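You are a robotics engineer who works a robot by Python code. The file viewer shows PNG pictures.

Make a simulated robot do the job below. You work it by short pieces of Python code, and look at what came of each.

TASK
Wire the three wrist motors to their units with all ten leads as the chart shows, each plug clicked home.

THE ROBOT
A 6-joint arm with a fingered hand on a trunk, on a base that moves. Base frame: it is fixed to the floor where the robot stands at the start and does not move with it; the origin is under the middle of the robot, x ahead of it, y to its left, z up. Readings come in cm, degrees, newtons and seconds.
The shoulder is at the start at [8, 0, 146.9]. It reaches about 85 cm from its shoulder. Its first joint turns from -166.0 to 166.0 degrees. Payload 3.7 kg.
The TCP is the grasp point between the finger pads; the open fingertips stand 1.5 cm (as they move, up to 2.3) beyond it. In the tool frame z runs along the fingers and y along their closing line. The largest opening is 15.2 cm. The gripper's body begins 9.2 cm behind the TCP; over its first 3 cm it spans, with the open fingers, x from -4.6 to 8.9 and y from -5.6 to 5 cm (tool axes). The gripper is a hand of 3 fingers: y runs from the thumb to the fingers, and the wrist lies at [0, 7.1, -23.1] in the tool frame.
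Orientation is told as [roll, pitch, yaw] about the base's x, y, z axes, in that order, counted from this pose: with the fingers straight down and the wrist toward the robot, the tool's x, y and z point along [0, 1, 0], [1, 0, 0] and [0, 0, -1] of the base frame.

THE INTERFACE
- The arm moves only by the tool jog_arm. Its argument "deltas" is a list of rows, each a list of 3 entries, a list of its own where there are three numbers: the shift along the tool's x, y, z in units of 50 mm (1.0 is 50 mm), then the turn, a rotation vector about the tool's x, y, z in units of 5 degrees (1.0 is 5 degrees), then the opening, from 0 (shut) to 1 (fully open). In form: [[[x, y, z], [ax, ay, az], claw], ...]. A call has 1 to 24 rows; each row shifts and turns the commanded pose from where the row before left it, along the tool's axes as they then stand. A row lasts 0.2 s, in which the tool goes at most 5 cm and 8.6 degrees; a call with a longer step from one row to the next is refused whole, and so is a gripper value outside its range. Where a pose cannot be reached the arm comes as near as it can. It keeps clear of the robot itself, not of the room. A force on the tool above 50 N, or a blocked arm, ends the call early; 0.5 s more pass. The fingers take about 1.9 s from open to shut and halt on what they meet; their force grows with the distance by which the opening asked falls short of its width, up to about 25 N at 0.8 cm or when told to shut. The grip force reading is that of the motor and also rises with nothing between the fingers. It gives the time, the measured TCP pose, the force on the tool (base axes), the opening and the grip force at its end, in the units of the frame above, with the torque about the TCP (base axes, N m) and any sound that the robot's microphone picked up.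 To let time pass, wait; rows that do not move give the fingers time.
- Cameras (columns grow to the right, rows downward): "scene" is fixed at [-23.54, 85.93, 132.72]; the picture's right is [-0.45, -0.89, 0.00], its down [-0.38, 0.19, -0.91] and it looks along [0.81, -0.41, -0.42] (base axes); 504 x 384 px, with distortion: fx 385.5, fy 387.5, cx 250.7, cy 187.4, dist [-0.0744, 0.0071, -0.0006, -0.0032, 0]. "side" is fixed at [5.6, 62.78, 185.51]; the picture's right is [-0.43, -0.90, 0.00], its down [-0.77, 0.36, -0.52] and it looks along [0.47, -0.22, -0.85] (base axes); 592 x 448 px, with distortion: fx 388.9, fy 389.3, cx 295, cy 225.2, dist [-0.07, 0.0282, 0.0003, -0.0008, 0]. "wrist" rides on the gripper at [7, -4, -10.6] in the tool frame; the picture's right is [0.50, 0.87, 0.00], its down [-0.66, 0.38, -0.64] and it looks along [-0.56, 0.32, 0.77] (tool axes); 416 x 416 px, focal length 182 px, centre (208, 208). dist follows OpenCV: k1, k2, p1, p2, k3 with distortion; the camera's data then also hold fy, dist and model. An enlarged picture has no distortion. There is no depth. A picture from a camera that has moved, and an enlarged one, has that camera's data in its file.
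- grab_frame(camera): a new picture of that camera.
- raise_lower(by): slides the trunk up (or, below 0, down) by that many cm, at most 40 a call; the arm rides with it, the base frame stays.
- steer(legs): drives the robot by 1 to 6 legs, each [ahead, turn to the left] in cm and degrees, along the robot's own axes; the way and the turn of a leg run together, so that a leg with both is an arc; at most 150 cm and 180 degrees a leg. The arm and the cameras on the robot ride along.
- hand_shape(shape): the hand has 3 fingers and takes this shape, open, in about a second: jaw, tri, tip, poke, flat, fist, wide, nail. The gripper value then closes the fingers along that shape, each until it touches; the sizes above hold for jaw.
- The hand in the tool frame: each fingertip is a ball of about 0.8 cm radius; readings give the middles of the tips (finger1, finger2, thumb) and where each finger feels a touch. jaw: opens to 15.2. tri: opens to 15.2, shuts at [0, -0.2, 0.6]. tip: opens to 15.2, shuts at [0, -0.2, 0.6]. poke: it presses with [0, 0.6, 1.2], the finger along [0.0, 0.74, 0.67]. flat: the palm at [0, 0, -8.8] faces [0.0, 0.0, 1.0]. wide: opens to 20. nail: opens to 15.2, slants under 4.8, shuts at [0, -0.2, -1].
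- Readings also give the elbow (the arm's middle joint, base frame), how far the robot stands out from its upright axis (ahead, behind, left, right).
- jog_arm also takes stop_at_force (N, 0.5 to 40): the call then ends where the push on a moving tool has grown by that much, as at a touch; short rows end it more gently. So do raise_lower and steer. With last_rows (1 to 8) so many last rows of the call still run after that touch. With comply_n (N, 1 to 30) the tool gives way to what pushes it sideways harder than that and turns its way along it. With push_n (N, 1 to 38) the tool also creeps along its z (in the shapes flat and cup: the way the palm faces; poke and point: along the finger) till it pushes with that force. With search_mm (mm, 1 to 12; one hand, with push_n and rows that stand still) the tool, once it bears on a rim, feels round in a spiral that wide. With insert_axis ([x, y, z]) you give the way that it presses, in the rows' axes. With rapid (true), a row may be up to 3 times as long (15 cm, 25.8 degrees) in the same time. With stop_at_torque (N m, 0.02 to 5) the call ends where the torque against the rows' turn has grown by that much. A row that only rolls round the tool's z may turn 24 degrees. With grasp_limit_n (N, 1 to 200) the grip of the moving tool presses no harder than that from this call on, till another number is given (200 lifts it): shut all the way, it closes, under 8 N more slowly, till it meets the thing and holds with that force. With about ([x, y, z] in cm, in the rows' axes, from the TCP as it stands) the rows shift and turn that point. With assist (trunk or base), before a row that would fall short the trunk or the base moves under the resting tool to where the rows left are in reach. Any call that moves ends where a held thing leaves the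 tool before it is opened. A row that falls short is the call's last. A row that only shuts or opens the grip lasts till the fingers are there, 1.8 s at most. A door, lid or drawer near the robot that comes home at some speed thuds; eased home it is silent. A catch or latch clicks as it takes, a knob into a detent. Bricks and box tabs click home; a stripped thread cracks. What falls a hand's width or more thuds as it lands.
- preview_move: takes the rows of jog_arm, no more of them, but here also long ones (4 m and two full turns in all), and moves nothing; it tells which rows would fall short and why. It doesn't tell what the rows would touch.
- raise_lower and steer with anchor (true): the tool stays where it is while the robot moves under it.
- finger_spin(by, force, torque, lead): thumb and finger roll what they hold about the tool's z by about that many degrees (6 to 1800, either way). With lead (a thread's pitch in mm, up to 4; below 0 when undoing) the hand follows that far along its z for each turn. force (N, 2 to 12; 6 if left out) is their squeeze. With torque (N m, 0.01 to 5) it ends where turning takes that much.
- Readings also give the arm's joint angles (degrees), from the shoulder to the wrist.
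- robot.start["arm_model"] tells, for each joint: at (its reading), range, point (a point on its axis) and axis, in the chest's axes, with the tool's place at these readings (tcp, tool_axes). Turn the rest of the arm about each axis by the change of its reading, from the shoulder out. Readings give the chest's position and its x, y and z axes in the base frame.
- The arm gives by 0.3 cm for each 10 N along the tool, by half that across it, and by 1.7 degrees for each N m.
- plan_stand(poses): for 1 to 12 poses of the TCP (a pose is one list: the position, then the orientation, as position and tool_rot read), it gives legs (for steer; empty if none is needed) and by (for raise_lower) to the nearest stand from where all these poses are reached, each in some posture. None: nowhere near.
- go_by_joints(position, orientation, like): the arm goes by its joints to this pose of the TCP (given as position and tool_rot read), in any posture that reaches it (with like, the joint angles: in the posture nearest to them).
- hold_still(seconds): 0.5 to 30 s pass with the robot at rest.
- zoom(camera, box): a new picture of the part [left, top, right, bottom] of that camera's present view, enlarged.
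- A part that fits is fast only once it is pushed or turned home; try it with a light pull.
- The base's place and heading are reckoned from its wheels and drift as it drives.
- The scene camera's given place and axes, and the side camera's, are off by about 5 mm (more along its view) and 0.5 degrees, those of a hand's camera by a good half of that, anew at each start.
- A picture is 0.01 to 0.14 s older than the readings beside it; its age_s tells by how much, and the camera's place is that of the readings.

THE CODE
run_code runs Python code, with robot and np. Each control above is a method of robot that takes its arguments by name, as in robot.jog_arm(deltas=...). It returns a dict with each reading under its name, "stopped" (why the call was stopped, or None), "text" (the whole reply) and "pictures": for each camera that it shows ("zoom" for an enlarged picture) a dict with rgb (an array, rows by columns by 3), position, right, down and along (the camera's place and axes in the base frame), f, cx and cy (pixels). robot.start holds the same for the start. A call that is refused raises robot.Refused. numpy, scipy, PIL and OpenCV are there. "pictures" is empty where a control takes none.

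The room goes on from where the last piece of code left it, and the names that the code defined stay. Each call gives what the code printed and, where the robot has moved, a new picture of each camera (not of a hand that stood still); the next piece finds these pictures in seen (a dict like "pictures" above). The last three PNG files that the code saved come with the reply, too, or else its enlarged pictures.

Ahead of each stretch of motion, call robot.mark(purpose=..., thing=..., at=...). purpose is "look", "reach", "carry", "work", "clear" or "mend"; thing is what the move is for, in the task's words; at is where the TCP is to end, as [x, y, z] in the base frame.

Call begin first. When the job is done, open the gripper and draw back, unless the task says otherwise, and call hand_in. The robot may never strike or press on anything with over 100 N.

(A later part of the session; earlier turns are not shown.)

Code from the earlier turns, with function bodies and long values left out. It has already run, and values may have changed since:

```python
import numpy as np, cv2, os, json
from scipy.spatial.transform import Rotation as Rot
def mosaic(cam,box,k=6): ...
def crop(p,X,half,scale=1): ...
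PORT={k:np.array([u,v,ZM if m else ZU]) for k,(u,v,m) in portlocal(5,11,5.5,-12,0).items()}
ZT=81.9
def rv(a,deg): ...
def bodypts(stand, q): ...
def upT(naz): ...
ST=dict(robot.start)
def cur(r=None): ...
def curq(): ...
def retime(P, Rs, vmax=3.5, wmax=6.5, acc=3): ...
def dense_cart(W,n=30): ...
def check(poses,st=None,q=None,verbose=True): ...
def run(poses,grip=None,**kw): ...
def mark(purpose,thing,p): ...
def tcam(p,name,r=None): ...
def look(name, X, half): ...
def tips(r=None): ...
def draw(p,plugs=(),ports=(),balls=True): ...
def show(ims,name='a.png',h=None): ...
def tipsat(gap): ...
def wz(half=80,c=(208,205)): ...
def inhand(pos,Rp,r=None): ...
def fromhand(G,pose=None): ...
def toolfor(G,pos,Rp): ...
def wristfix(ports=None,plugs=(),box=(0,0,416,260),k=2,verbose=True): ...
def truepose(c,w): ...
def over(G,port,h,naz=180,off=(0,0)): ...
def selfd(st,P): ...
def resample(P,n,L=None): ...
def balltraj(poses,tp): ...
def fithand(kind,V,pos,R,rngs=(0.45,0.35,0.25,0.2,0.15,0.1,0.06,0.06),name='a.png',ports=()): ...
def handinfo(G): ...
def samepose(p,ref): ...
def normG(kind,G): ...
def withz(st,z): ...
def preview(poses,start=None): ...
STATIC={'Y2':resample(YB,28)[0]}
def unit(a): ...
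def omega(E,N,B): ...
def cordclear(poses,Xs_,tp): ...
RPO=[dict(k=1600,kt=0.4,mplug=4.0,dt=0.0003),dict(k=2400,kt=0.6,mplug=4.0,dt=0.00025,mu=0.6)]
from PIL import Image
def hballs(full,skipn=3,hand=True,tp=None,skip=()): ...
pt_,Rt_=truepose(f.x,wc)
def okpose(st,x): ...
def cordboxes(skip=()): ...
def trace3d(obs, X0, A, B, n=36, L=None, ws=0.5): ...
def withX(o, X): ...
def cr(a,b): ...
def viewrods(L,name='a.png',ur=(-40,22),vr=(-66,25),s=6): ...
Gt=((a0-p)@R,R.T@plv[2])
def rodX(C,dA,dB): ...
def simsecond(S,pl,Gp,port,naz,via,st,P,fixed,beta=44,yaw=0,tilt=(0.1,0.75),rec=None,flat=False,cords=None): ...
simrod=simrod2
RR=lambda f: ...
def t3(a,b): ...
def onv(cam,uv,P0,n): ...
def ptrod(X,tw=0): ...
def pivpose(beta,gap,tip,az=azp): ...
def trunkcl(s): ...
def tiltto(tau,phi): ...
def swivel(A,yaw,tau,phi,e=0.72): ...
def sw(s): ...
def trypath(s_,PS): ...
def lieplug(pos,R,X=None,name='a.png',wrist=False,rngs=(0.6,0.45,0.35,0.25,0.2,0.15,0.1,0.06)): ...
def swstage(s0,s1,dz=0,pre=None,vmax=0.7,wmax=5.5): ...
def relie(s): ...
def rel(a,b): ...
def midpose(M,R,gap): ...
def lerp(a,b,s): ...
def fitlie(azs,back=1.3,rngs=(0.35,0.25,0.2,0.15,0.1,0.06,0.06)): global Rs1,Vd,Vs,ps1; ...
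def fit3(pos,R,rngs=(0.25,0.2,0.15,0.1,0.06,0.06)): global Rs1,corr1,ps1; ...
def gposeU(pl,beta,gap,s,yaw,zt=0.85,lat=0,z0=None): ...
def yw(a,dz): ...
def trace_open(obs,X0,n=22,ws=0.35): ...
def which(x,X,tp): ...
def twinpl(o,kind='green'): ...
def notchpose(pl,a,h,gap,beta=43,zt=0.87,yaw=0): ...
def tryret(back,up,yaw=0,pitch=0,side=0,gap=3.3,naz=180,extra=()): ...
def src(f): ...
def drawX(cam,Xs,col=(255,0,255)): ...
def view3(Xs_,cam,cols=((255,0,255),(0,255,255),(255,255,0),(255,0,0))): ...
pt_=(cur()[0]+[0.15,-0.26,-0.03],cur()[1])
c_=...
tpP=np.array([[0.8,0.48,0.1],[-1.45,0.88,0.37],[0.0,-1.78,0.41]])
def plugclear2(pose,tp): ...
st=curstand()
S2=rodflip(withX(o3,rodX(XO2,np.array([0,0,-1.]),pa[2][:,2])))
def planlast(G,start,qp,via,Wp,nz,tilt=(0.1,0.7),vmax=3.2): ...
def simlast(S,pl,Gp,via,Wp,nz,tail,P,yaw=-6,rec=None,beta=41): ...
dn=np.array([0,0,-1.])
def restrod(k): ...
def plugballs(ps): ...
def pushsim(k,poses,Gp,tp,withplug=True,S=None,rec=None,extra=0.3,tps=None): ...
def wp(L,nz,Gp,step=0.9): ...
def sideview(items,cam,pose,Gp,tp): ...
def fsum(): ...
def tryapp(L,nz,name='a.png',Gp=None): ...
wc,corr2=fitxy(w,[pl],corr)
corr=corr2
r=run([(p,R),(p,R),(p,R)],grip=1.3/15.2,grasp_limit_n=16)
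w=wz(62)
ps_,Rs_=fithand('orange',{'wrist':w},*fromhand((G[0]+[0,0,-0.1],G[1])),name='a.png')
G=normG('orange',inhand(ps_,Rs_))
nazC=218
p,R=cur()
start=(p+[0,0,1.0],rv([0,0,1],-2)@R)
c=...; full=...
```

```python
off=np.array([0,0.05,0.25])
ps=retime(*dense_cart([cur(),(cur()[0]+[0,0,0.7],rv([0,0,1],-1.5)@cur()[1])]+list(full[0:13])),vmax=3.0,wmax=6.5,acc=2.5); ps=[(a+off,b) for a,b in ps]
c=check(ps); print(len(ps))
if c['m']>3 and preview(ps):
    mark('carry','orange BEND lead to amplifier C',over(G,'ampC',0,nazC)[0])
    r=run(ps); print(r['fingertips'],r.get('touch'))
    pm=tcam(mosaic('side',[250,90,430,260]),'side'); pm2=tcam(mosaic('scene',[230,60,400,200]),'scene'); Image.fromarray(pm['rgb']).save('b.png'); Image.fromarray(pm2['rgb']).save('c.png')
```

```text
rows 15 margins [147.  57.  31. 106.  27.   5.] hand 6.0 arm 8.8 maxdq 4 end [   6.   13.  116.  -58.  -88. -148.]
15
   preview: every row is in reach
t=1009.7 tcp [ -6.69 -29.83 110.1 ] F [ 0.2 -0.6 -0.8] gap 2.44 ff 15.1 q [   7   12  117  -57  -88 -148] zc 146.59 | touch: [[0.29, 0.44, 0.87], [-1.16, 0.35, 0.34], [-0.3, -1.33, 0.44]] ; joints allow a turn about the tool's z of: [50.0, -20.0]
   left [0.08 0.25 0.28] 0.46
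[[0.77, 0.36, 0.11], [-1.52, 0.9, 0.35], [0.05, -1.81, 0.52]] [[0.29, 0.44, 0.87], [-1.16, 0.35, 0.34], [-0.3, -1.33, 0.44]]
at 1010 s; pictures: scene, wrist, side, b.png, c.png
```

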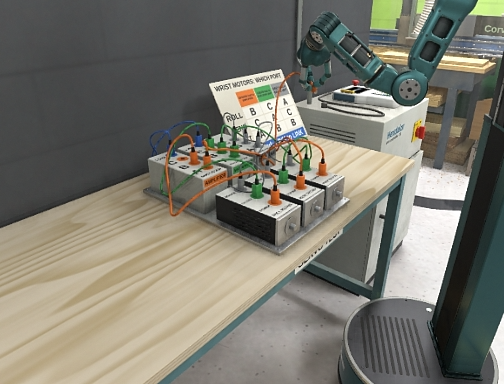

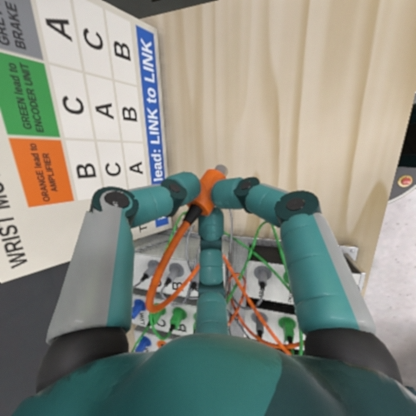

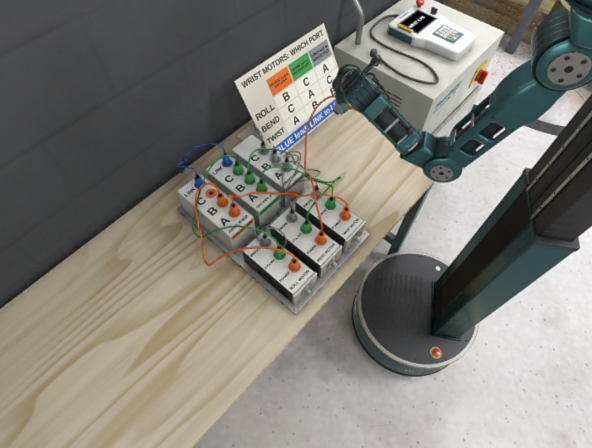

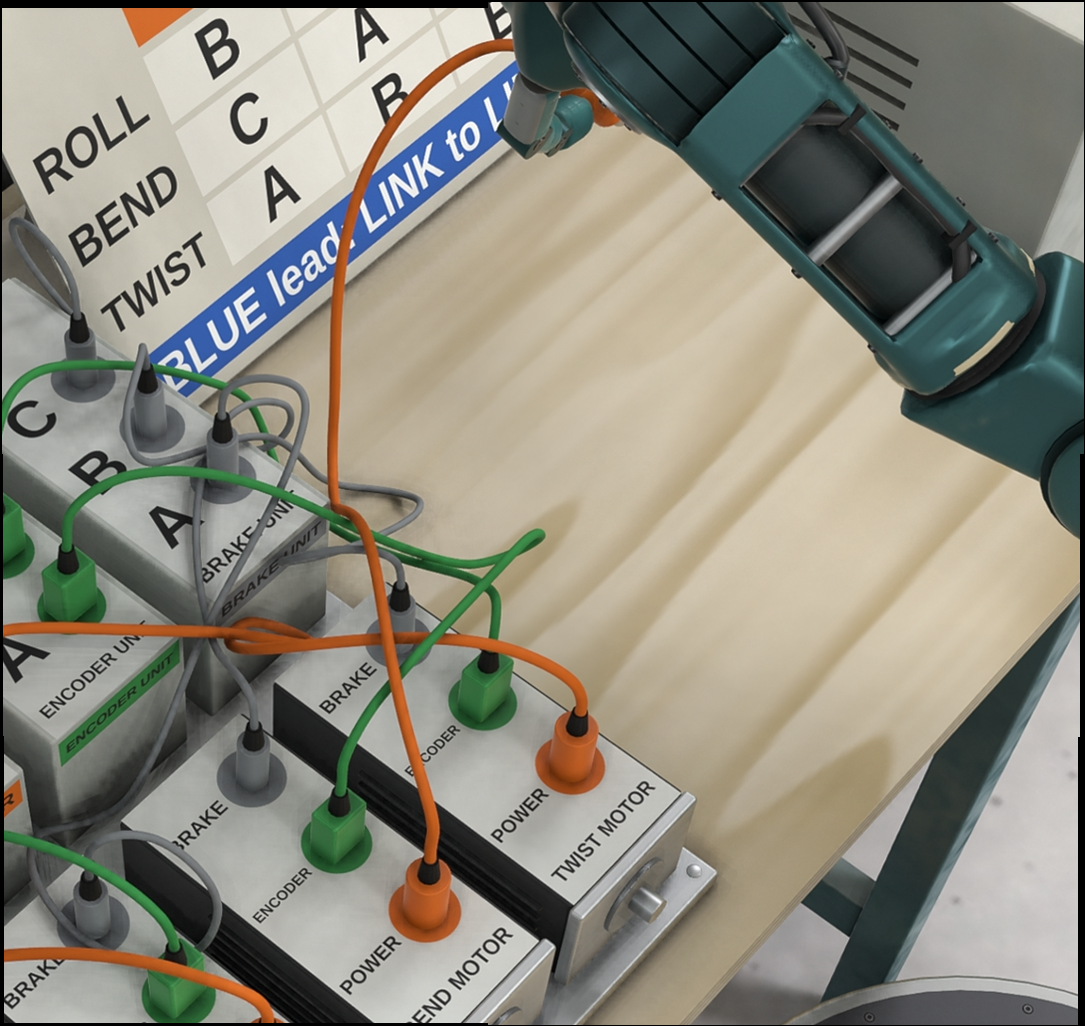

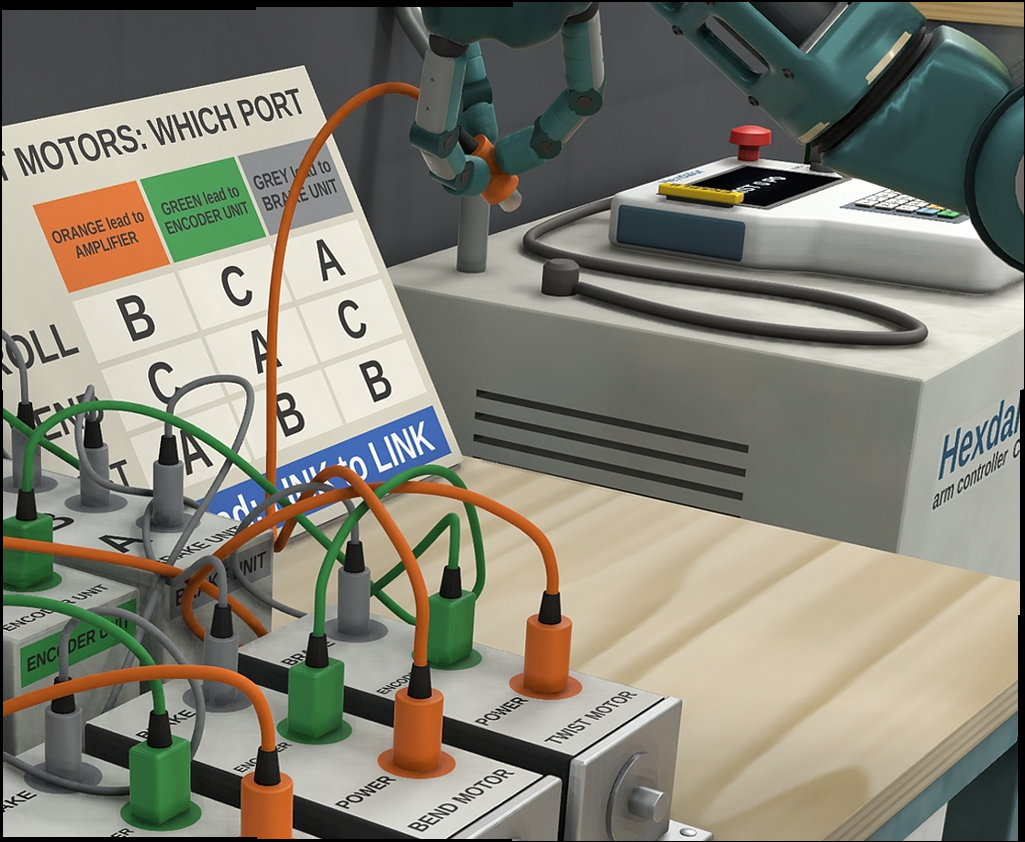

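```python
w=wz(62); ps_,Rs_=fithand('orange',{'wrist':w},*fromhand(G),name='d.png'); Gn=normG('orange',inhand(ps_,Rs_)); handinfo(Gn); print(Gn[0].round(2))
done_=list(ps); pg_=(done_[0][0]-off,done_[0][1])
X=S2['X']; tt=unit((X[0]-X[3])[None])[0]; n=S2['N'][0]-tt*(S2['N'][0]@tt); n/=np.linalg.norm(n); R1=np.stack([np.cross(n,tt),n,tt],1)
a0=fromhand(G,pg_); R1b=Rot.from_rotvec(np.cross(tt,a0[1][:,2])).as_matrix()@R1; Gm=(G[0],pg_[1].T@R1b)
PA=[(X[0]+0.1*tt,R1)]*3+[fromhand(Gm,x) for x in done_]; fx=(PORT['bendP'],upT(190))
hb=hballs([pg_]*3+done_,tp=tpP,skipn=5); nh=len(balltraj([pg_]*2,tpP)(0))
def ramp(t):
    b=hb(t).copy(); b[nh:,3]*=min(1,0.2+t/1.5); return b
recM=[]; PP=dict(RPO[0],dt=0.0002)
oM=simrod(S2,PA,fx,cordboxes(['bendP','ampC']),balls=ramp,flat=False,rec=recM,**PP)
def twist(o):
    E=unit(o['X'][1:]-o['X'][:-1]); O=omega(E,o['N'],cr(o['N'],E)); return np.degrees((O-o['O'])[:,2].sum()).round(), round(float(((O-o['O'])**2*[1,1,0.4]).sum()),2)
print(twist(S2),twist(oM),oM['X'][::3].round().astype(int).tolist())
show([view3([oM['X']],pm),view3([oM['X']],pm2)],h=600)
```

```text
fit moved [ 0.08 -0.39 -0.22] [ 7.6 -1.1 -8.1] res 0.005
  tips in plug frame [[0.11, 1.6, -1.75], [-1.51, 0.1, -2.6], [1.61, -0.07, -2.36]] beta 36
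[0.51 0.23 2.46]
(np.float64(-48.0), 1.38) (np.float64(-82.0), 1.36) [[-7, -31, 108], [-5, -28, 111], [-3, -24, 111], [-3, -21, 107], [-4, -20, 103], [-5, -19, 99], [-7, -20, 95], [-8, -21, 91], [-10, -21, 87], [-10, -17, 88], [-11, -14, 91], [-13, -11, 94], [-16, -8, 97], [-18, -5, 98], [-21, -2, 98], [-23, 0, 94], [-23, 0, 90]]
at 1010 s; pictures: d.png, a.png
```

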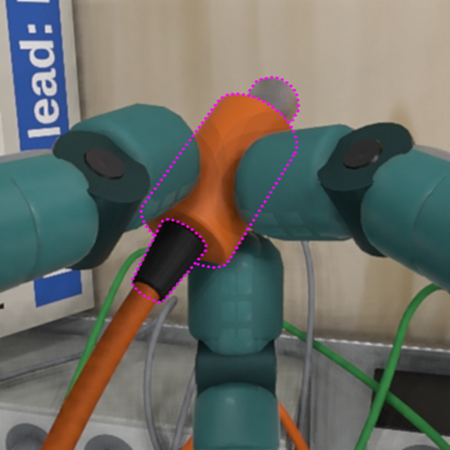

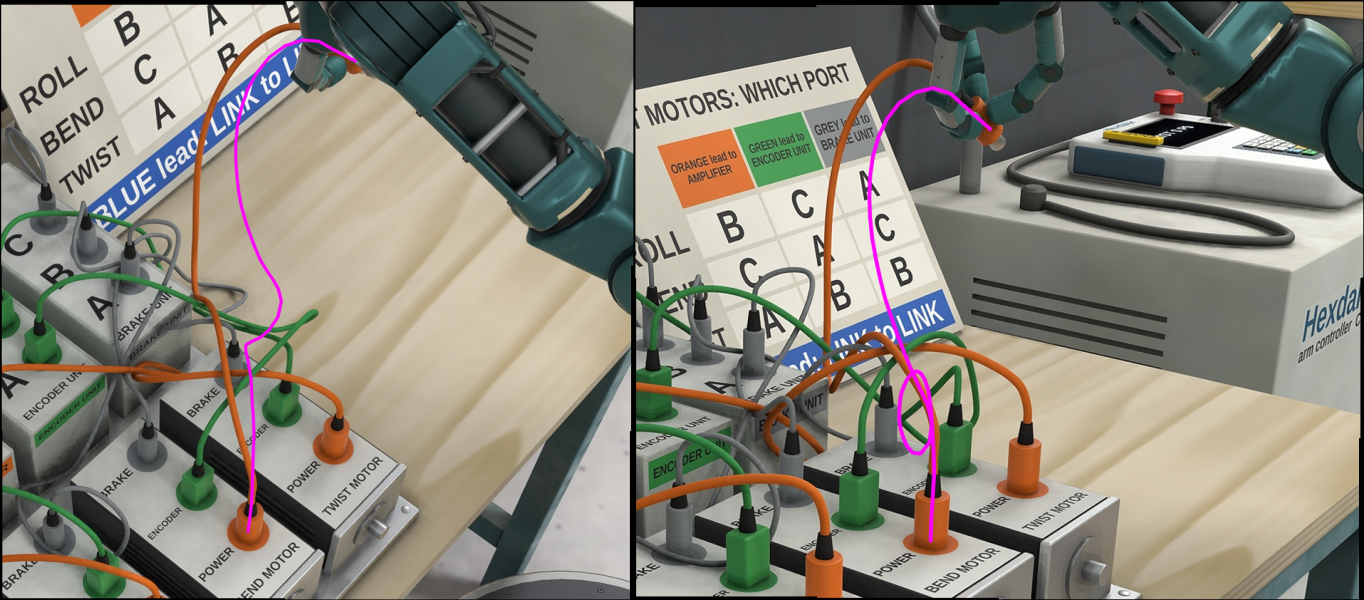

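```python
G=Gn
Ps=[(512,45),(470,50),(425,78),(385,130),(355,200),(338,290),(335,400),(334,495),(345,508),(365,530),(380,590),(390,660),(405,730),(428,800),(432,850)]
Pc=[(418,92),(390,87),(355,100),(320,140),(295,195),(277,265),(271,380),(271,490),(276,545),(295,510),(320,475),(340,468),(370,495),(400,540),(420,600),(421,660)]
a_=fromhand(G); A=(a_[0]-4.65*a_[1][:,2],-a_[1][:,2]); B=(PORT['bendP']+[0,0,4.65],np.array([0,0,1.]))
X0=np.array([A[0],(-3,-25,114.5),(-2,-20,112),(-3,-17,104),(-5,-15,96),(-6,-14,92),(-8,-12.5,94),(-12,-10,98.5),(-16,-7,100.3),(-20,-3,100),(-22.7,-0.5,97.5),B[0]],float)
XO2,L_=trace3d([(pm,Ps),(pm2,Pc)],X0,A,B,n=44,ws=0.25,L=63); print(L_,XO2[::2].round(1).tolist())
SM=withX(oM,rodX(XO2,a_[1][:,2],dn)); print(twist(SM))
X=SM['X']; tt=a_[1][:,2]; n=SM['N'][0]-tt*(SM['N'][0]@tt); n/=np.linalg.norm(n); Gm=(G[0],cur()[1].T@np.stack([np.cross(n,tt),n,tt],1))
tail=[(8.6,7.3,111),(8.6,7.3,108),(8.6,7.3,105),(8.6,7.3,102),(8.6,7.3,99),(9.1,8.5,97.3),(9.8,10.2,96.2),(10,11,95.4),(10,11,94.2),(10,11,92.9),(10,11,92.9)]
def branch(via,P,nz=218,Wp=(8.6,7.3,114),tilt=(0,0.6)):
    Dn,full,c=planlast(G,cur(),curq(),via,Wp,nz,tilt=tilt); print('  ',[fromhand(G,x)[0].round().astype(int).tolist() for x in full[::3]])
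    fl=[cur()]*2+full+[toolfor(G,np.array(x,float),upT(nz)) for x in tail]; hb=hballs(fl,tp=tpP,skipn=0)
    def ramp(t):
        b=hb(t).copy(); b[nh:,3]=0.45+0.3*min(1,t); return b
    rec=[]; o=simrod(SM,[fromhand(Gm,x) for x in fl],fx,cordboxes(['bendP','ampC']),balls=ramp,flat=False,rec=rec,**P)
    print('  ',twist(o),o['X'][::3].round().astype(int).tolist()); return o,rec,fl,full
BA=branch([(-2,-20,112),(4,-4,114.5)],PP)
viewrods([[BA[1][i]] for i in np.linspace(0,len(BA[1])-1,6).astype(int)],ur=(-32,22),vr=(-40,28),s=7)
```

```text
63.29267616075875 [[-5.1, -28.3, 111.3], [-4.4, -26.3, 113.3], [-3.0, -23.8, 113.6], [-1.9, -21.7, 111.9], [-1.4, -20.2, 109.4], [-1.1, -19.2, 106.7], [-0.9, -18.7, 103.8], [-0.9, -18.6, 100.8], [-1.0, -18.5, 97.9], [-1.3, -18.2, 95.0], [-2.2, -17.2, 92.4], [-3.9, -15.2, 91.3], [-5.7, -13.5, 92.8], [-7.3, -12.5, 95.1], [-9.1, -11.1, 96.9], [-11.1, -9.4, 98.3], [-13.1, -7.5, 99.4], [-15.1, -5.6, 100.2], [-17.2, -3.5, 100.5], [-19.5, -1.8, 100.1], [-21.8, -0.7, 98.6], [-23.0, -0.1, 96.0]]
(np.float64(-119.0), 2.11)
  rows 15 margins [156.  79.  30. 107.  25.  25.] hand 20.1 arm 16.6 maxdq 6 end [  -7.   43.   76.  -35.  -66. -110.]
   [[-6, -30, 108], [-3, -23, 111], [0, -14, 113], [4, -5, 114], [7, 4, 114]]
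   (np.float64(58.0), 0.97) [[10, 11, 93], [10, 11, 98], [9, 12, 102], [5, 14, 103], [1, 16, 102], [-3, 18, 101], [-6, 20, 98], [-8, 22, 95], [-11, 23, 92], [-13, 20, 94], [-14, 16, 96], [-16, 13, 98], [-17, 9, 100], [-20, 5, 100], [-22, 2, 98], [-23, 0, 94], [-23, 0, 90]]
at 1010 s; pictures: a.png
```

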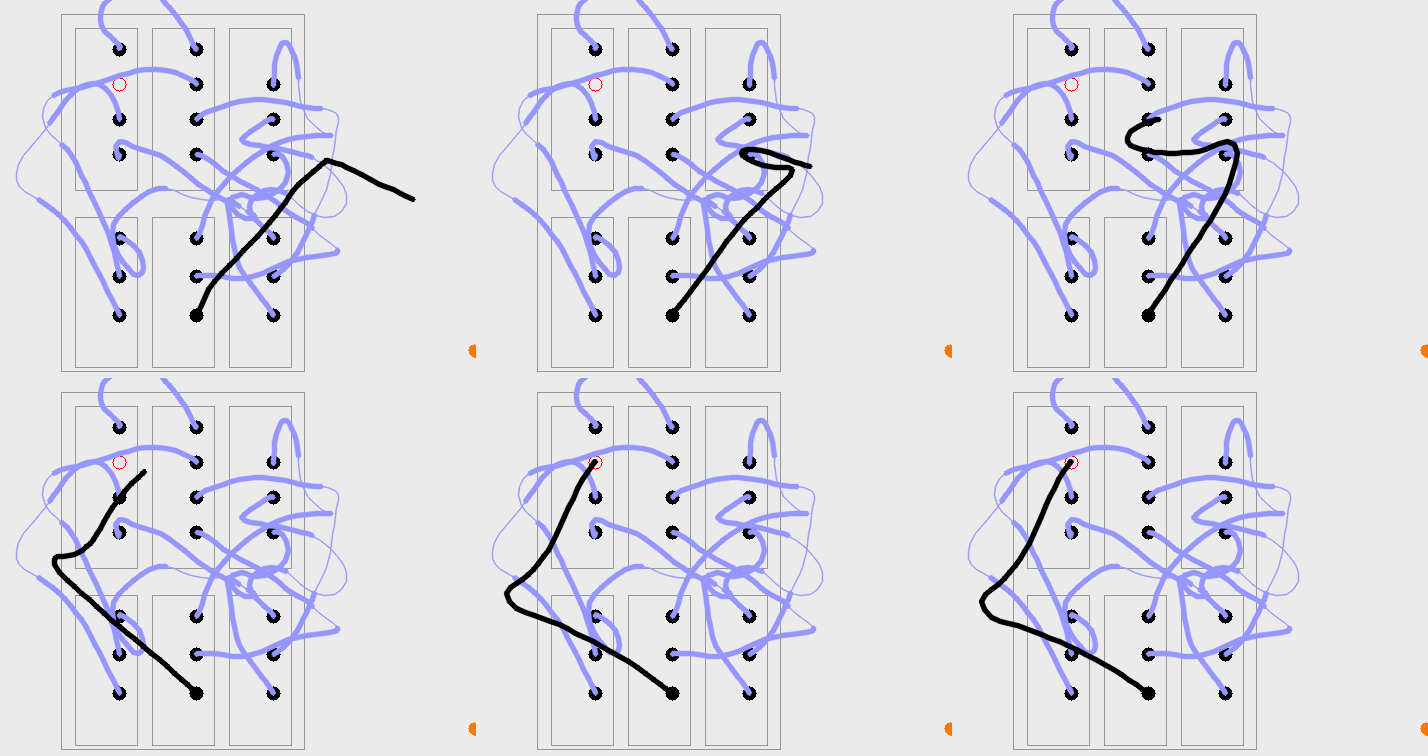

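```python
BB=branch([(-11,-24,111),(-12,-13,113),(-5,-1,114.5),(3,5,114.5)],PP,tilt=(0,0.45))
viewrods([[BB[1][i]] for i in np.linspace(0,len(BB[1])-1,6).astype(int)],name='b.png',ur=(-32,22),vr=(-40,28),s=7)
```

```text
rows 18 margins [147.  78.  15. 106.  10.  25.] hand 20.4 arm 16.9 maxdq 8 end [  -7.   43.   76.  -35.  -66. -110.]
   [[-7, -30, 108], [-11, -24, 111], [-12, -14, 113], [-9, -5, 114], [-2, 1, 115], [6, 6, 114]]
   (np.float64(-499.0), 1.66) [[10, 11, 93], [10, 11, 98], [11, 9, 101], [11, 5, 103], [10, 1, 103], [7, -3, 103], [4, -6, 102], [2, -10, 102], [0, -14, 101], [-3, -12, 99], [-7, -10, 99], [-11, -8, 100], [-14, -6, 101], [-18, -3, 101], [-21, -1, 98], [-23, 0, 94], [-23, 0, 90]]
at 1010 s; pictures: b.png
```

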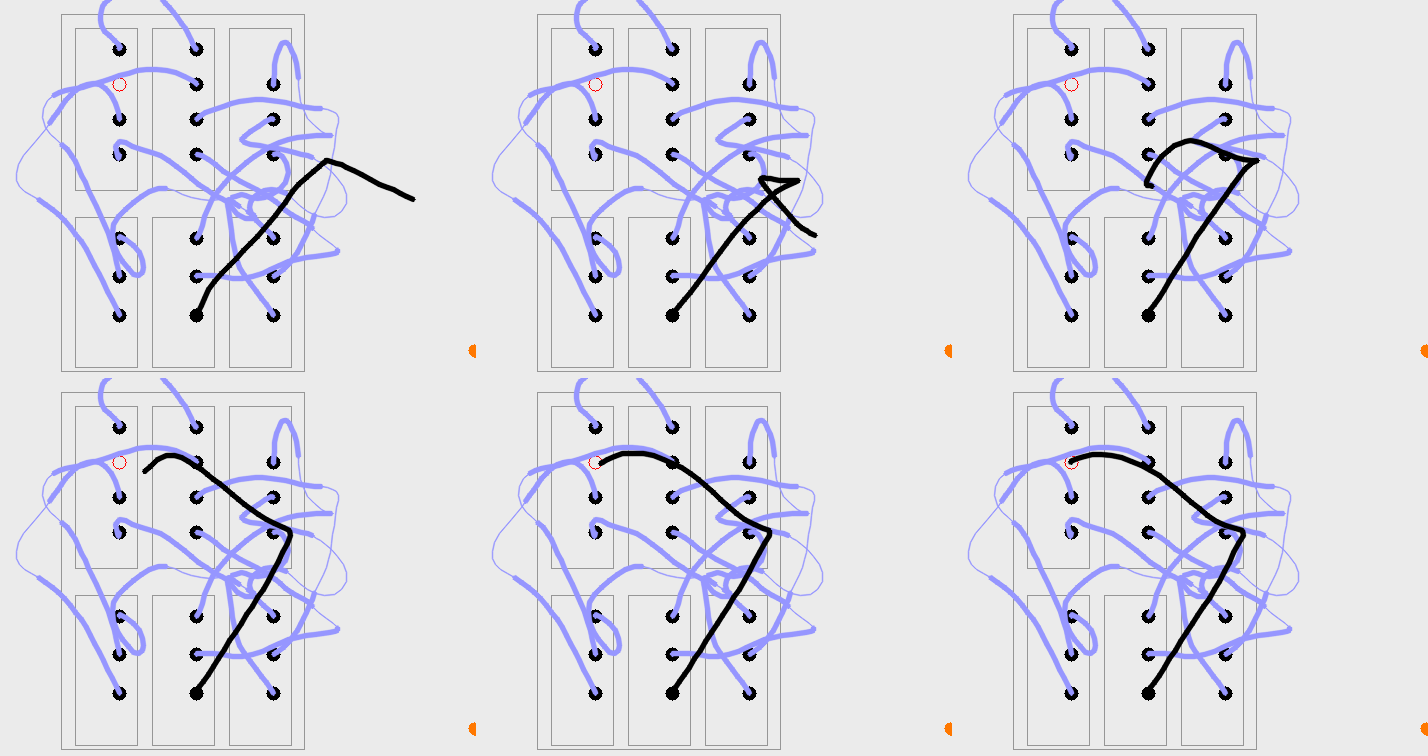

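```python
full=BA[3]
if preview(full):
    r=run(full); print(r['fingertips'],r.get('touch'))
    m=tcam(mosaic('side',[160,80,380,300]),'side'); m2=tcam(mosaic('scene',[130,40,350,230]),'scene'); Image.fromarray(m['rgb']).save('b.png'); Image.fromarray(m2['rgb']).save('c.png')
```

```text
preview: every row is in reach
t=1013.2 tcp [  7.79   6.57 116.39] F [ 0.4 -0.3 -1.8] gap 2.16 ff 11.3 q [  -7   43   76  -35  -66 -110] zc 146.59 | touch: [[0.11, 0.21, 0.76], [-1.14, 0.33, 0.51], [-0.32, -1.3, 0.44]] ; joints allow a turn about the tool's z of: [300.0, -50.0]
   left [ 0.07  0.1  -0.06] 0.1
[[0.46, 0.35, -0.08], [-1.51, 0.88, 0.54], [0.05, -1.81, 0.52]] [[0.11, 0.21, 0.76], [-1.14, 0.33, 0.51], [-0.32, -1.3, 0.44]]
at 1013 s; pictures: scene, wrist, side, b.png, c.png
```

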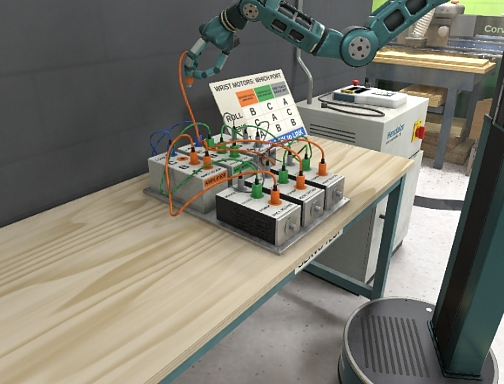

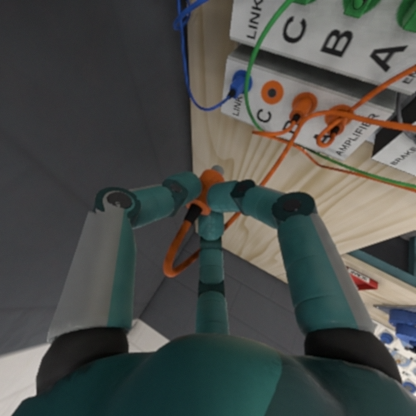

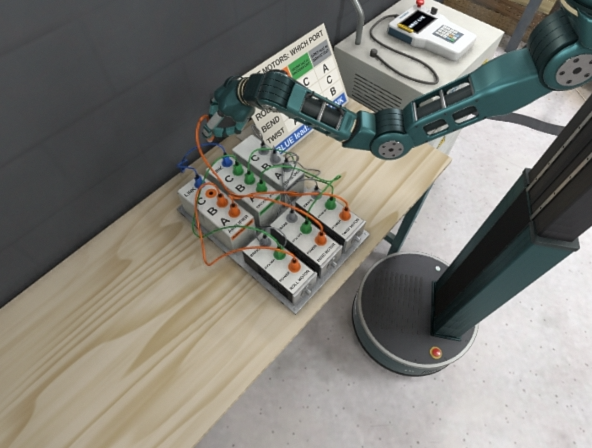

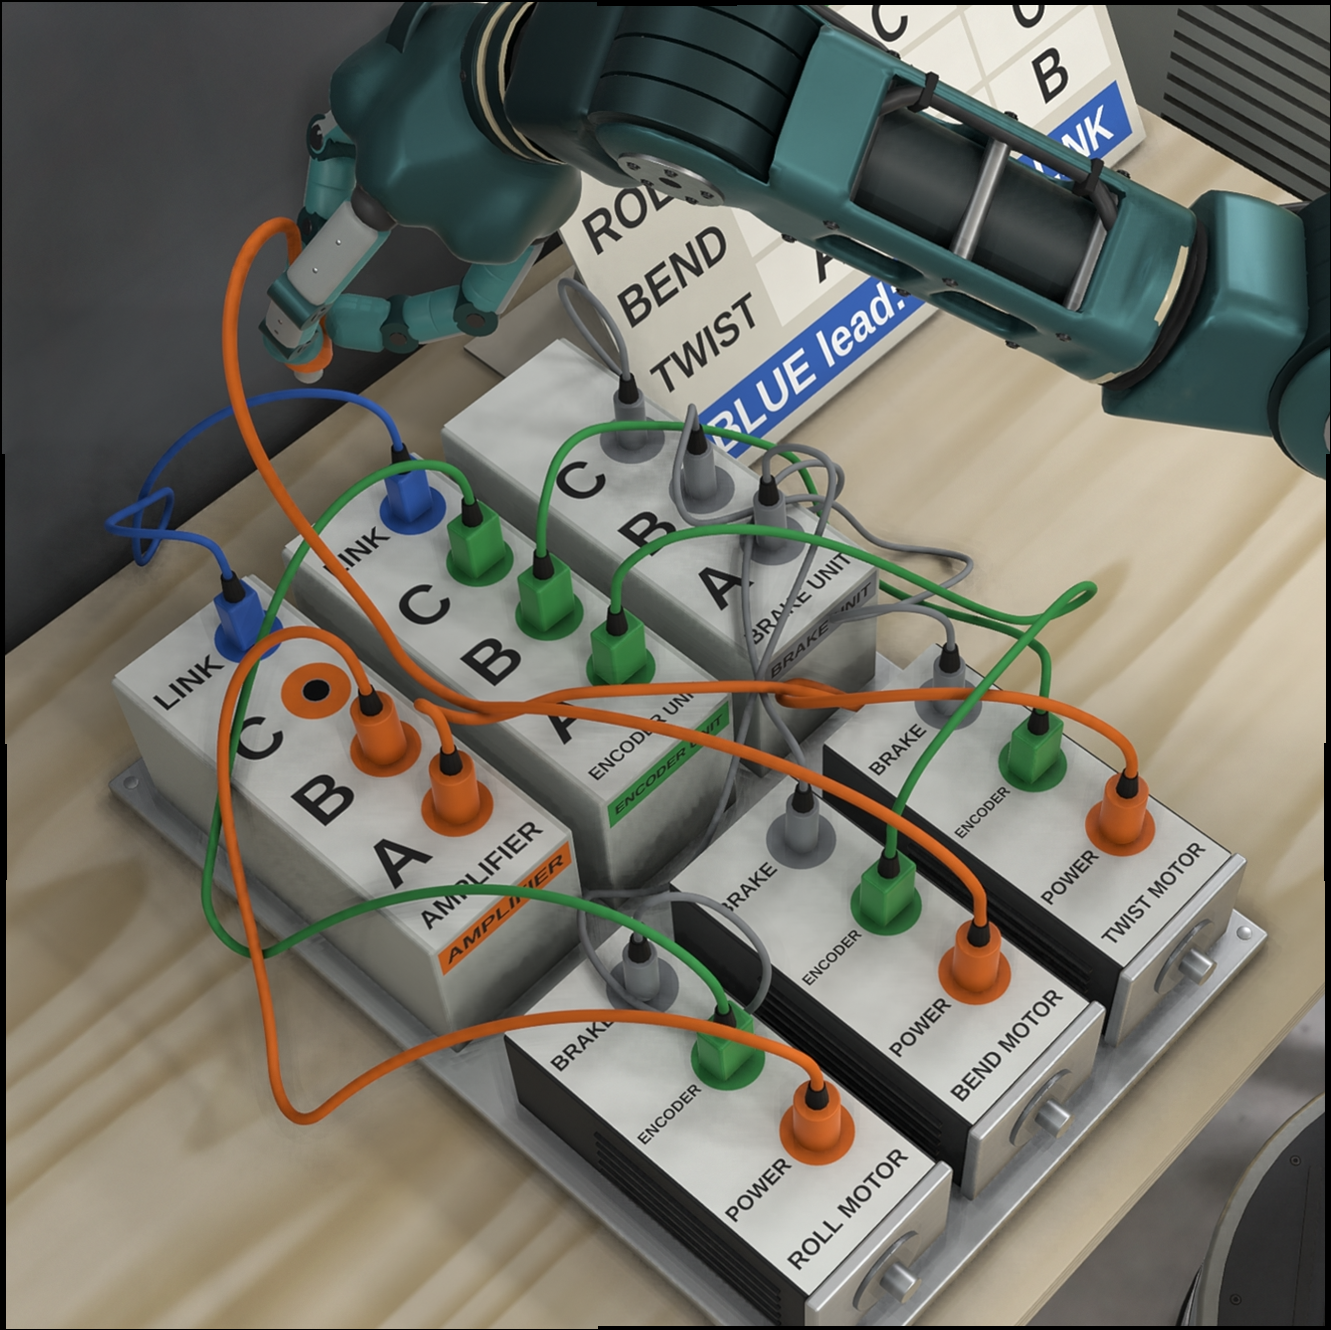

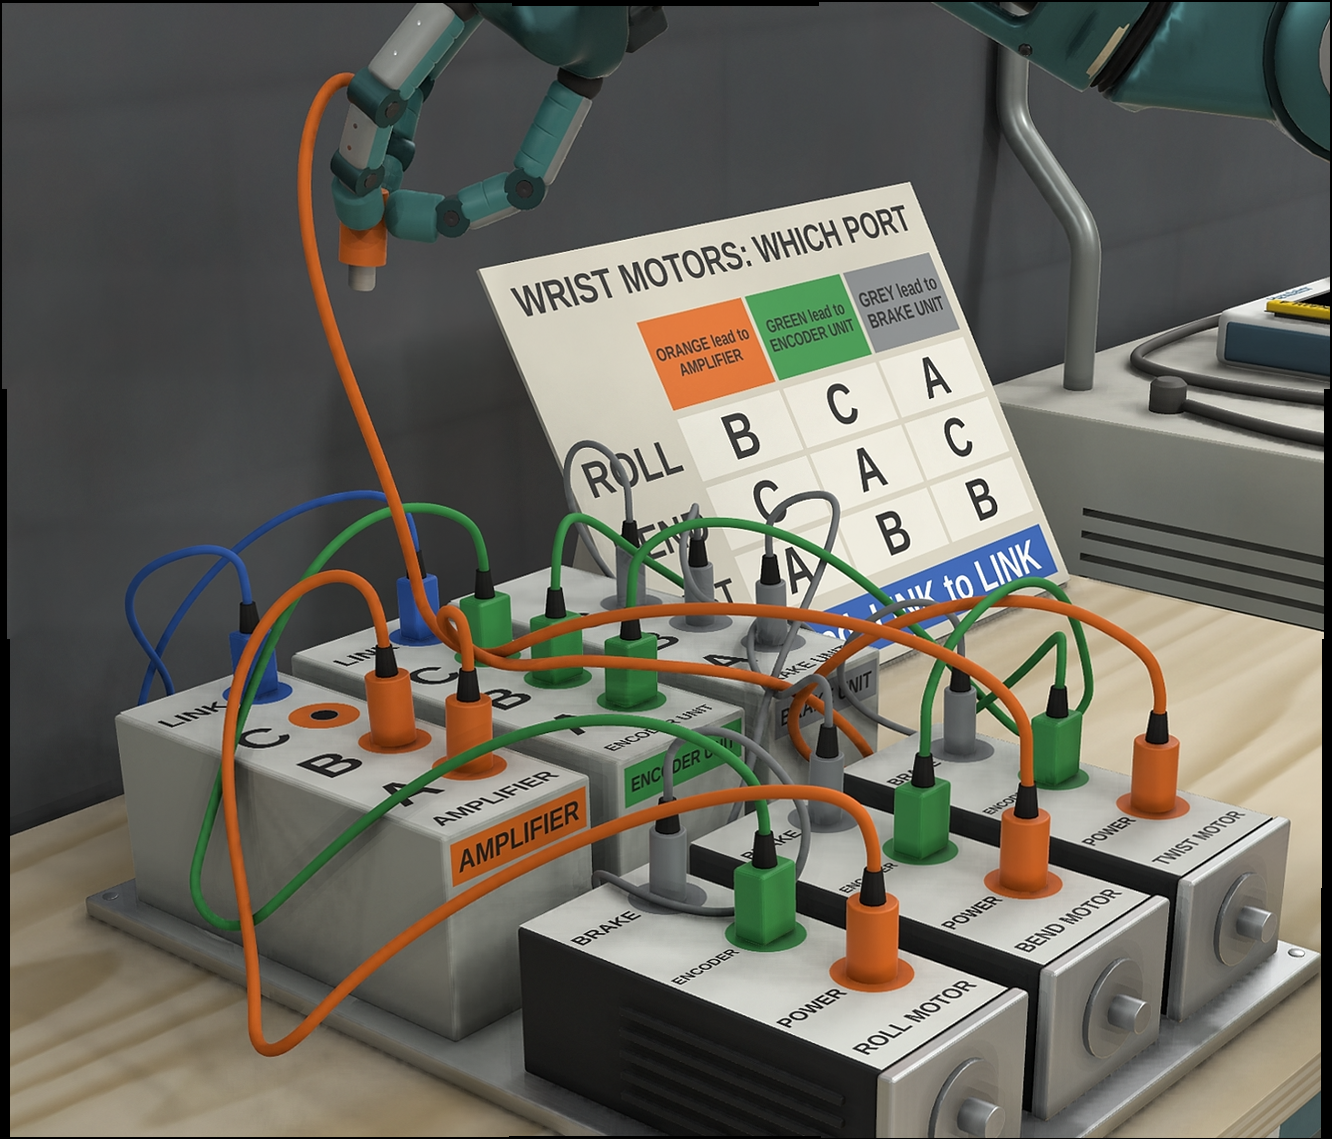

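```python
X=fromhand(G)[0]+[0,0,2]; V={cm:crop(look(cm,X,6),X,120,2) for cm in ('scene','side')}
c_,wc=wristfix(); pt_,Rt_=truepose(c_,wc); w=wz(62); V['wrist']=samepose(w,wc); print((pt_-cur()[0]).round(2))
ps_,Rs_=fithand('orange',V,*fromhand(G,(pt_,Rt_)),name='a.png',rngs=(0.6,0.45,0.35,0.25,0.2,0.15,0.1,0.06))
Gt=normG('orange',(Rt_.T@(ps_-pt_),Rt_.T@Rs_)); handinfo(Gt); print(Gt[0].round(2),np.degrees(Rot.from_matrix(Rs_@upT(nazC).T).as_rotvec()).round(1))
print('touch',((np.array(ST['touch'],float)-Gt[0])@Gt[1]).round(2))
show([v['rgb'] for v in V.values()],name='b.png',h=520)
```

```text
Traceback (most recent call last):
  File "code706", line 2, in <module>
    c_,wc=wristfix(); pt_,Rt_=truepose(c_,wc); w=wz(62); V['wrist']=samepose(w,wc); print((pt_-cur()[0]).round(2))
          ~~~~~~~~^^
  File "code33", line 5, in wristfix
    c,e,ob=fitcam(w,ports,plugs,rngs=(0.5,0.4,0.3,0.2,0.12,0.08,0.05),occl=mkoccl(),wpri=(0.05,0.05))
           ~~~~~~^^^^^^^^^^^^^^^^^^^^^^^^^^^^^^^^^^^^^^^^^^^^^^^^^^^^^^^^^^^^^^^^^^^^^^^^^^^^^^^^^^^^
  File "code22", line 28, in fitcam
    X,T,N,Wt=[np.concatenate([o[i] for o in O]) for i in range(4)]
              ~~~~~~~~~~~~~~^^^^^^^^^^^^^^^^^^^
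ValueError: need at least one array to concatenate
at 1013 s; pictures: 3976_zoom.png, 3977_zoom.png, 3978_zoom.png
```

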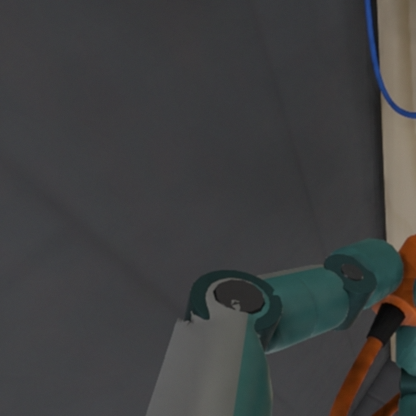

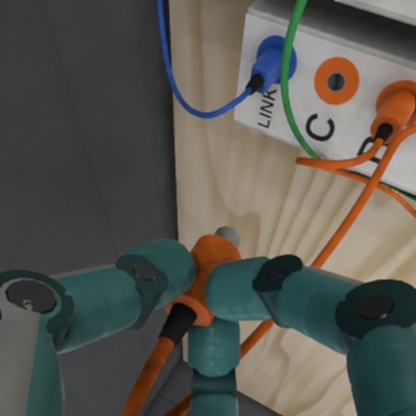

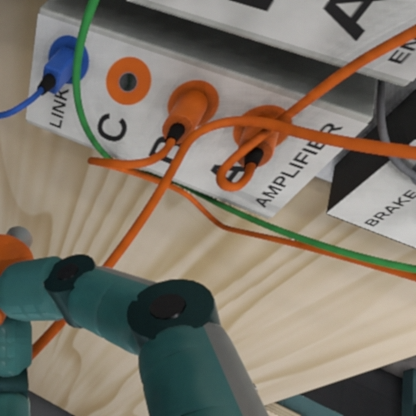

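```python
w=wz(62); ps_,Rs_=fithand('orange',{'wrist':w},*fromhand(G),name='a.png',rngs=(0.6,0.45,0.35,0.25,0.2,0.15,0.1,0.06))
Gt=normG('orange',inhand(ps_,Rs_)); handinfo(Gt); print(Gt[0].round(2),np.degrees(Rot.from_matrix(Rs_@upT(nazC).T).as_rotvec()).round(1))
print('touch',((np.array(ST['touch'],float)-Gt[0])@Gt[1]).round(2))
X=ps_+[0,0,2]; V={cm:crop(look(cm,X,6),X,120,2) for cm in ('scene','side')}
show([draw(v,[('orange',ps_+[0.1,-0.25,-0.1],Rs_)],[],False) for v in V.values()]+[w['rgb']],name='b.png',h=520)
r=robot.grab_frame(camera='wrist'); print(r['text'][:600])
```

```text
fit moved [ 0.03 -0.26 -0.04] [ 5.8 -0.5  3.9] res 0.005
  tips in plug frame [[-0.07, 1.53, -2.19], [-1.54, -0.01, -2.4], [1.57, -0.04, -2.33]] beta 30
[0.33 0.09 2.57] [ 3.9 -4.3 -3.8]
touch [[-0.15  0.79 -1.64]
 [-0.87  0.03 -2.39]
 [ 0.95 -0.05 -2.45]]
taken
at 1013 s; pictures: a.png, b.png
```

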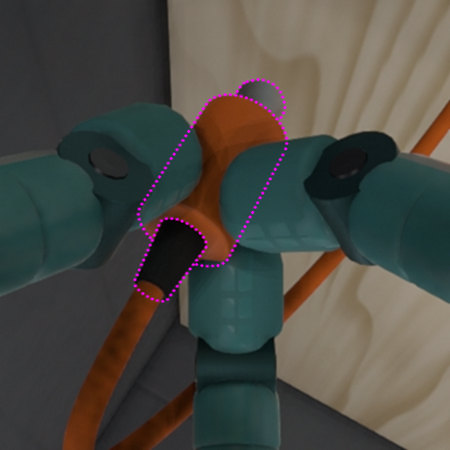

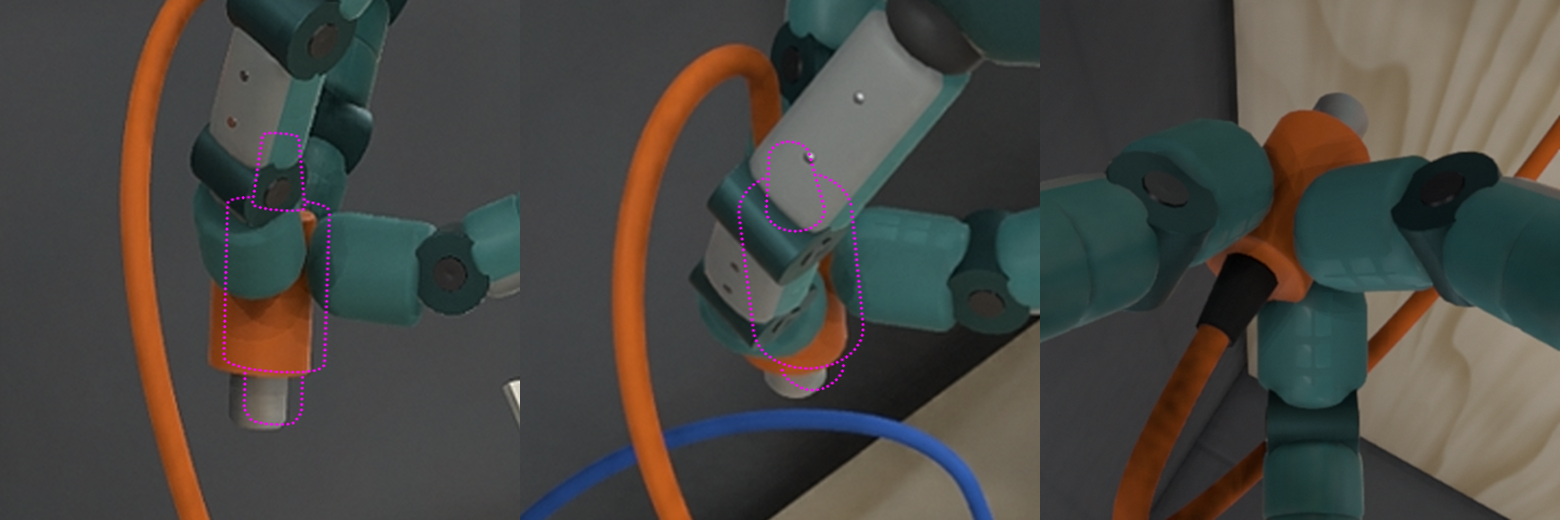

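```python
G=Gt; tpP=np.array(ST['fingertips'],float)
Ps=[(296,245),(285,223),(262,230),(240,265),(228,330),(235,400),(265,470),(310,535),(365,605),(405,665),(440,697),(490,709),(560,708),(640,722),(730,748),(820,785),(900,825),(955,865),(980,915)]
Pc=[(348,80),(328,88),(310,130),(305,200),(315,290),(345,380),(385,470),(408,545),(425,605),(450,638),(485,650),(530,633),(590,615),(680,607),(770,612),(860,627),(940,652),(1000,695),(1025,745),(1028,780)]
a_=fromhand(G); A=(a_[0]-4.65*a_[1][:,2]+[0.3,0.2,0],-a_[1][:,2]); B=(PORT['bendP']+[0,0,4.65],np.array([0,0,1.]))
X0=np.array([A[0],(8,8.5,121),(7.5,11,120),(7,11.5,114),(5,10,106),(3.5,8.5,99),(1,7,97.5),(-4,5,99),(-12,2.5,100.3),(-19,0.8,99.5),(-22.7,0,97),B[0]],float)
XO2,L_=trace3d([(m,Ps),(m2,Pc)],X0,A,B,n=44,ws=0.25,L=63); print(L_,XO2[::2].round(1).tolist())
PsO=[(448,745),(440,715),(421,704),(430,712),(460,721),(500,718),(540,702),(590,691),(680,687),(780,687),(830,692),(860,705)]
PcO=[(468,668),(465,625),(455,608),(442,615),(455,640),(490,660),(540,663),(620,662),(700,668),(780,686),(830,715),(868,750)]
XO1=trace_open([(m,PsO),(m2,PcO)],STATIC['O1'][:22],n=22,ws=0.2); print(XO1.round(1).tolist())
show([drawX(m,[XO2,XO1]),drawX(m2,[XO2,XO1])],h=700)
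for nz in (210,218,226):
    e=over(G,'ampC',0,nz); print(nz,plugclear2(e,tpP),'open',plugclear2(e,tipsat(3.1)),[(k,)+which(e,resample(STATIC[k],120)[0],tpP)[:2] for k in ('G1','O3','O1','G2','B')])
    for zc in (138,136,134):
        print('   ',zc,[(lambda b:None if b is None else (round(float(b[0])),b[1].round().astype(int).tolist()))(okpose(withz(st,zc),over(G,'ampC',h,nz))) for h in (10,2.6,-1.1)])
```

```text
62.79898918547457 [[8.7, 7.2, 118.7], [8.5, 7.2, 121.5], [7.8, 9.9, 121.6], [7.0, 11.8, 119.5], [6.5, 12.5, 116.7], [6.4, 12.4, 113.8], [6.0, 11.9, 111.0], [5.1, 11.5, 108.2], [4.3, 10.9, 105.5], [4.1, 10.2, 102.7], [4.0, 9.7, 99.8], [2.2, 9.1, 97.7], [-0.4, 8.1, 98.1], [-2.7, 7.0, 99.4], [-5.3, 5.8, 100.1], [-8.0, 4.8, 100.5], [-10.8, 3.7, 100.7], [-13.6, 2.9, 100.7], [-16.4, 2.0, 100.5], [-19.1, 1.2, 99.9], [-21.5, 0.4, 98.5], [-22.9, 0.0, 96.0]]
[[0.0, 11.0, 97.5], [-0.7, 11.1, 98.8], [-0.4, 11.1, 100.1], [0.9, 11.0, 100.6], [1.6, 10.7, 99.4], [1.3, 10.1, 98.2], [0.6, 9.2, 97.4], [-0.1, 8.0, 96.9], [-0.5, 6.7, 96.7], [-0.9, 5.3, 96.6], [-1.5, 4.0, 96.4], [-2.3, 2.9, 96.1], [-3.2, 1.8, 95.9], [-4.1, 0.7, 95.7], [-4.9, -0.4, 95.4], [-5.7, -1.5, 95.1], [-6.4, -2.7, 94.6], [-7.0, -3.8, 93.9], [-7.3, -4.9, 93.0], [-7.7, -6.0, 92.2], [-8.2, -6.9, 91.2], [-9.0, -7.6, 90.2]]
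210 [('ampB', 0.3, 'f14')] open [('ampB', 0.4, 'f12')] [('G1', -0.5, 'th7'), ('O3', 0.8, 'f24'), ('O1', 1.7, 'f18'), ('G2', 1.1, 'cam2'), ('B', 3.7, 'th2')]
    138 [(26, [-12, 56, 46, -47, -65, -92]), (1, [-12, 60, 21, -57, -52, -73]), None]
    136 [(29, [-12, 57, 49, -46, -68, -95]), (13, [-12, 57, 33, -52, -57, -81]), None]
    134 [(31, [-12, 57, 51, -45, -70, -97]), (19, [-12, 56, 39, -50, -61, -86]), (4, [-12, 59, 24, -56, -53, -75])]
218 [('ampB', 0.9, 'f14')] open [('ampB', 1.0, 'f12')] [('G1', -0.8, 'th7'), ('O3', 1.1, 'f28'), ('O1', 2.6, 'f18'), ('G2', 1.0, 'cam2'), ('B', 3.4, 'th4')]
    138 [(32, [-10, 53, 52, -40, -61, -102]), (16, [-10, 53, 36, -48, -49, -89]), None]
    136 [(35, [-10, 54, 55, -39, -64, -105]), (22, [-10, 52, 42, -45, -53, -93]), (8, [-10, 55, 28, -52, -45, -82])]
    134 [(37, [-10, 55, 57, -38, -66, -107]), (26, [-10, 52, 46, -42, -56, -97]), (17, [-10, 53, 37, -47, -50, -89])]
226 [('ampB', 1.4, 'f14')] open [('ampL', 1.4, 'th0'), ('ampB', 1.5, 'f11')] [('G1', -0.4, 'th8'), ('O3', 0.8, 'f28'), ('O1', 3.5, 'f18'), ('G2', 1.6, 'cam2'), ('B', 3.0, 'th4')]
    138 [(36, [-7, 51, 56, -31, -57, -113]), (21, [-7, 51, 41, -39, -44, -101]), (4, [-7, 55, 24, -50, -35, -87])]
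    136 [(38, [-7, 52, 58, -30, -60, -115]), (26, [-7, 50, 46, -36, -48, -106]), (15, [-7, 52, 35, -42, -40, -97])]
    134 [(40, [-7, 53, 60, -29, -62, -117]), (30, [-7, 50, 50, -34, -51, -109]), (22, [-7, 51, 42, -38, -45, -102])]
at 1013 s; pictures: a.png
```

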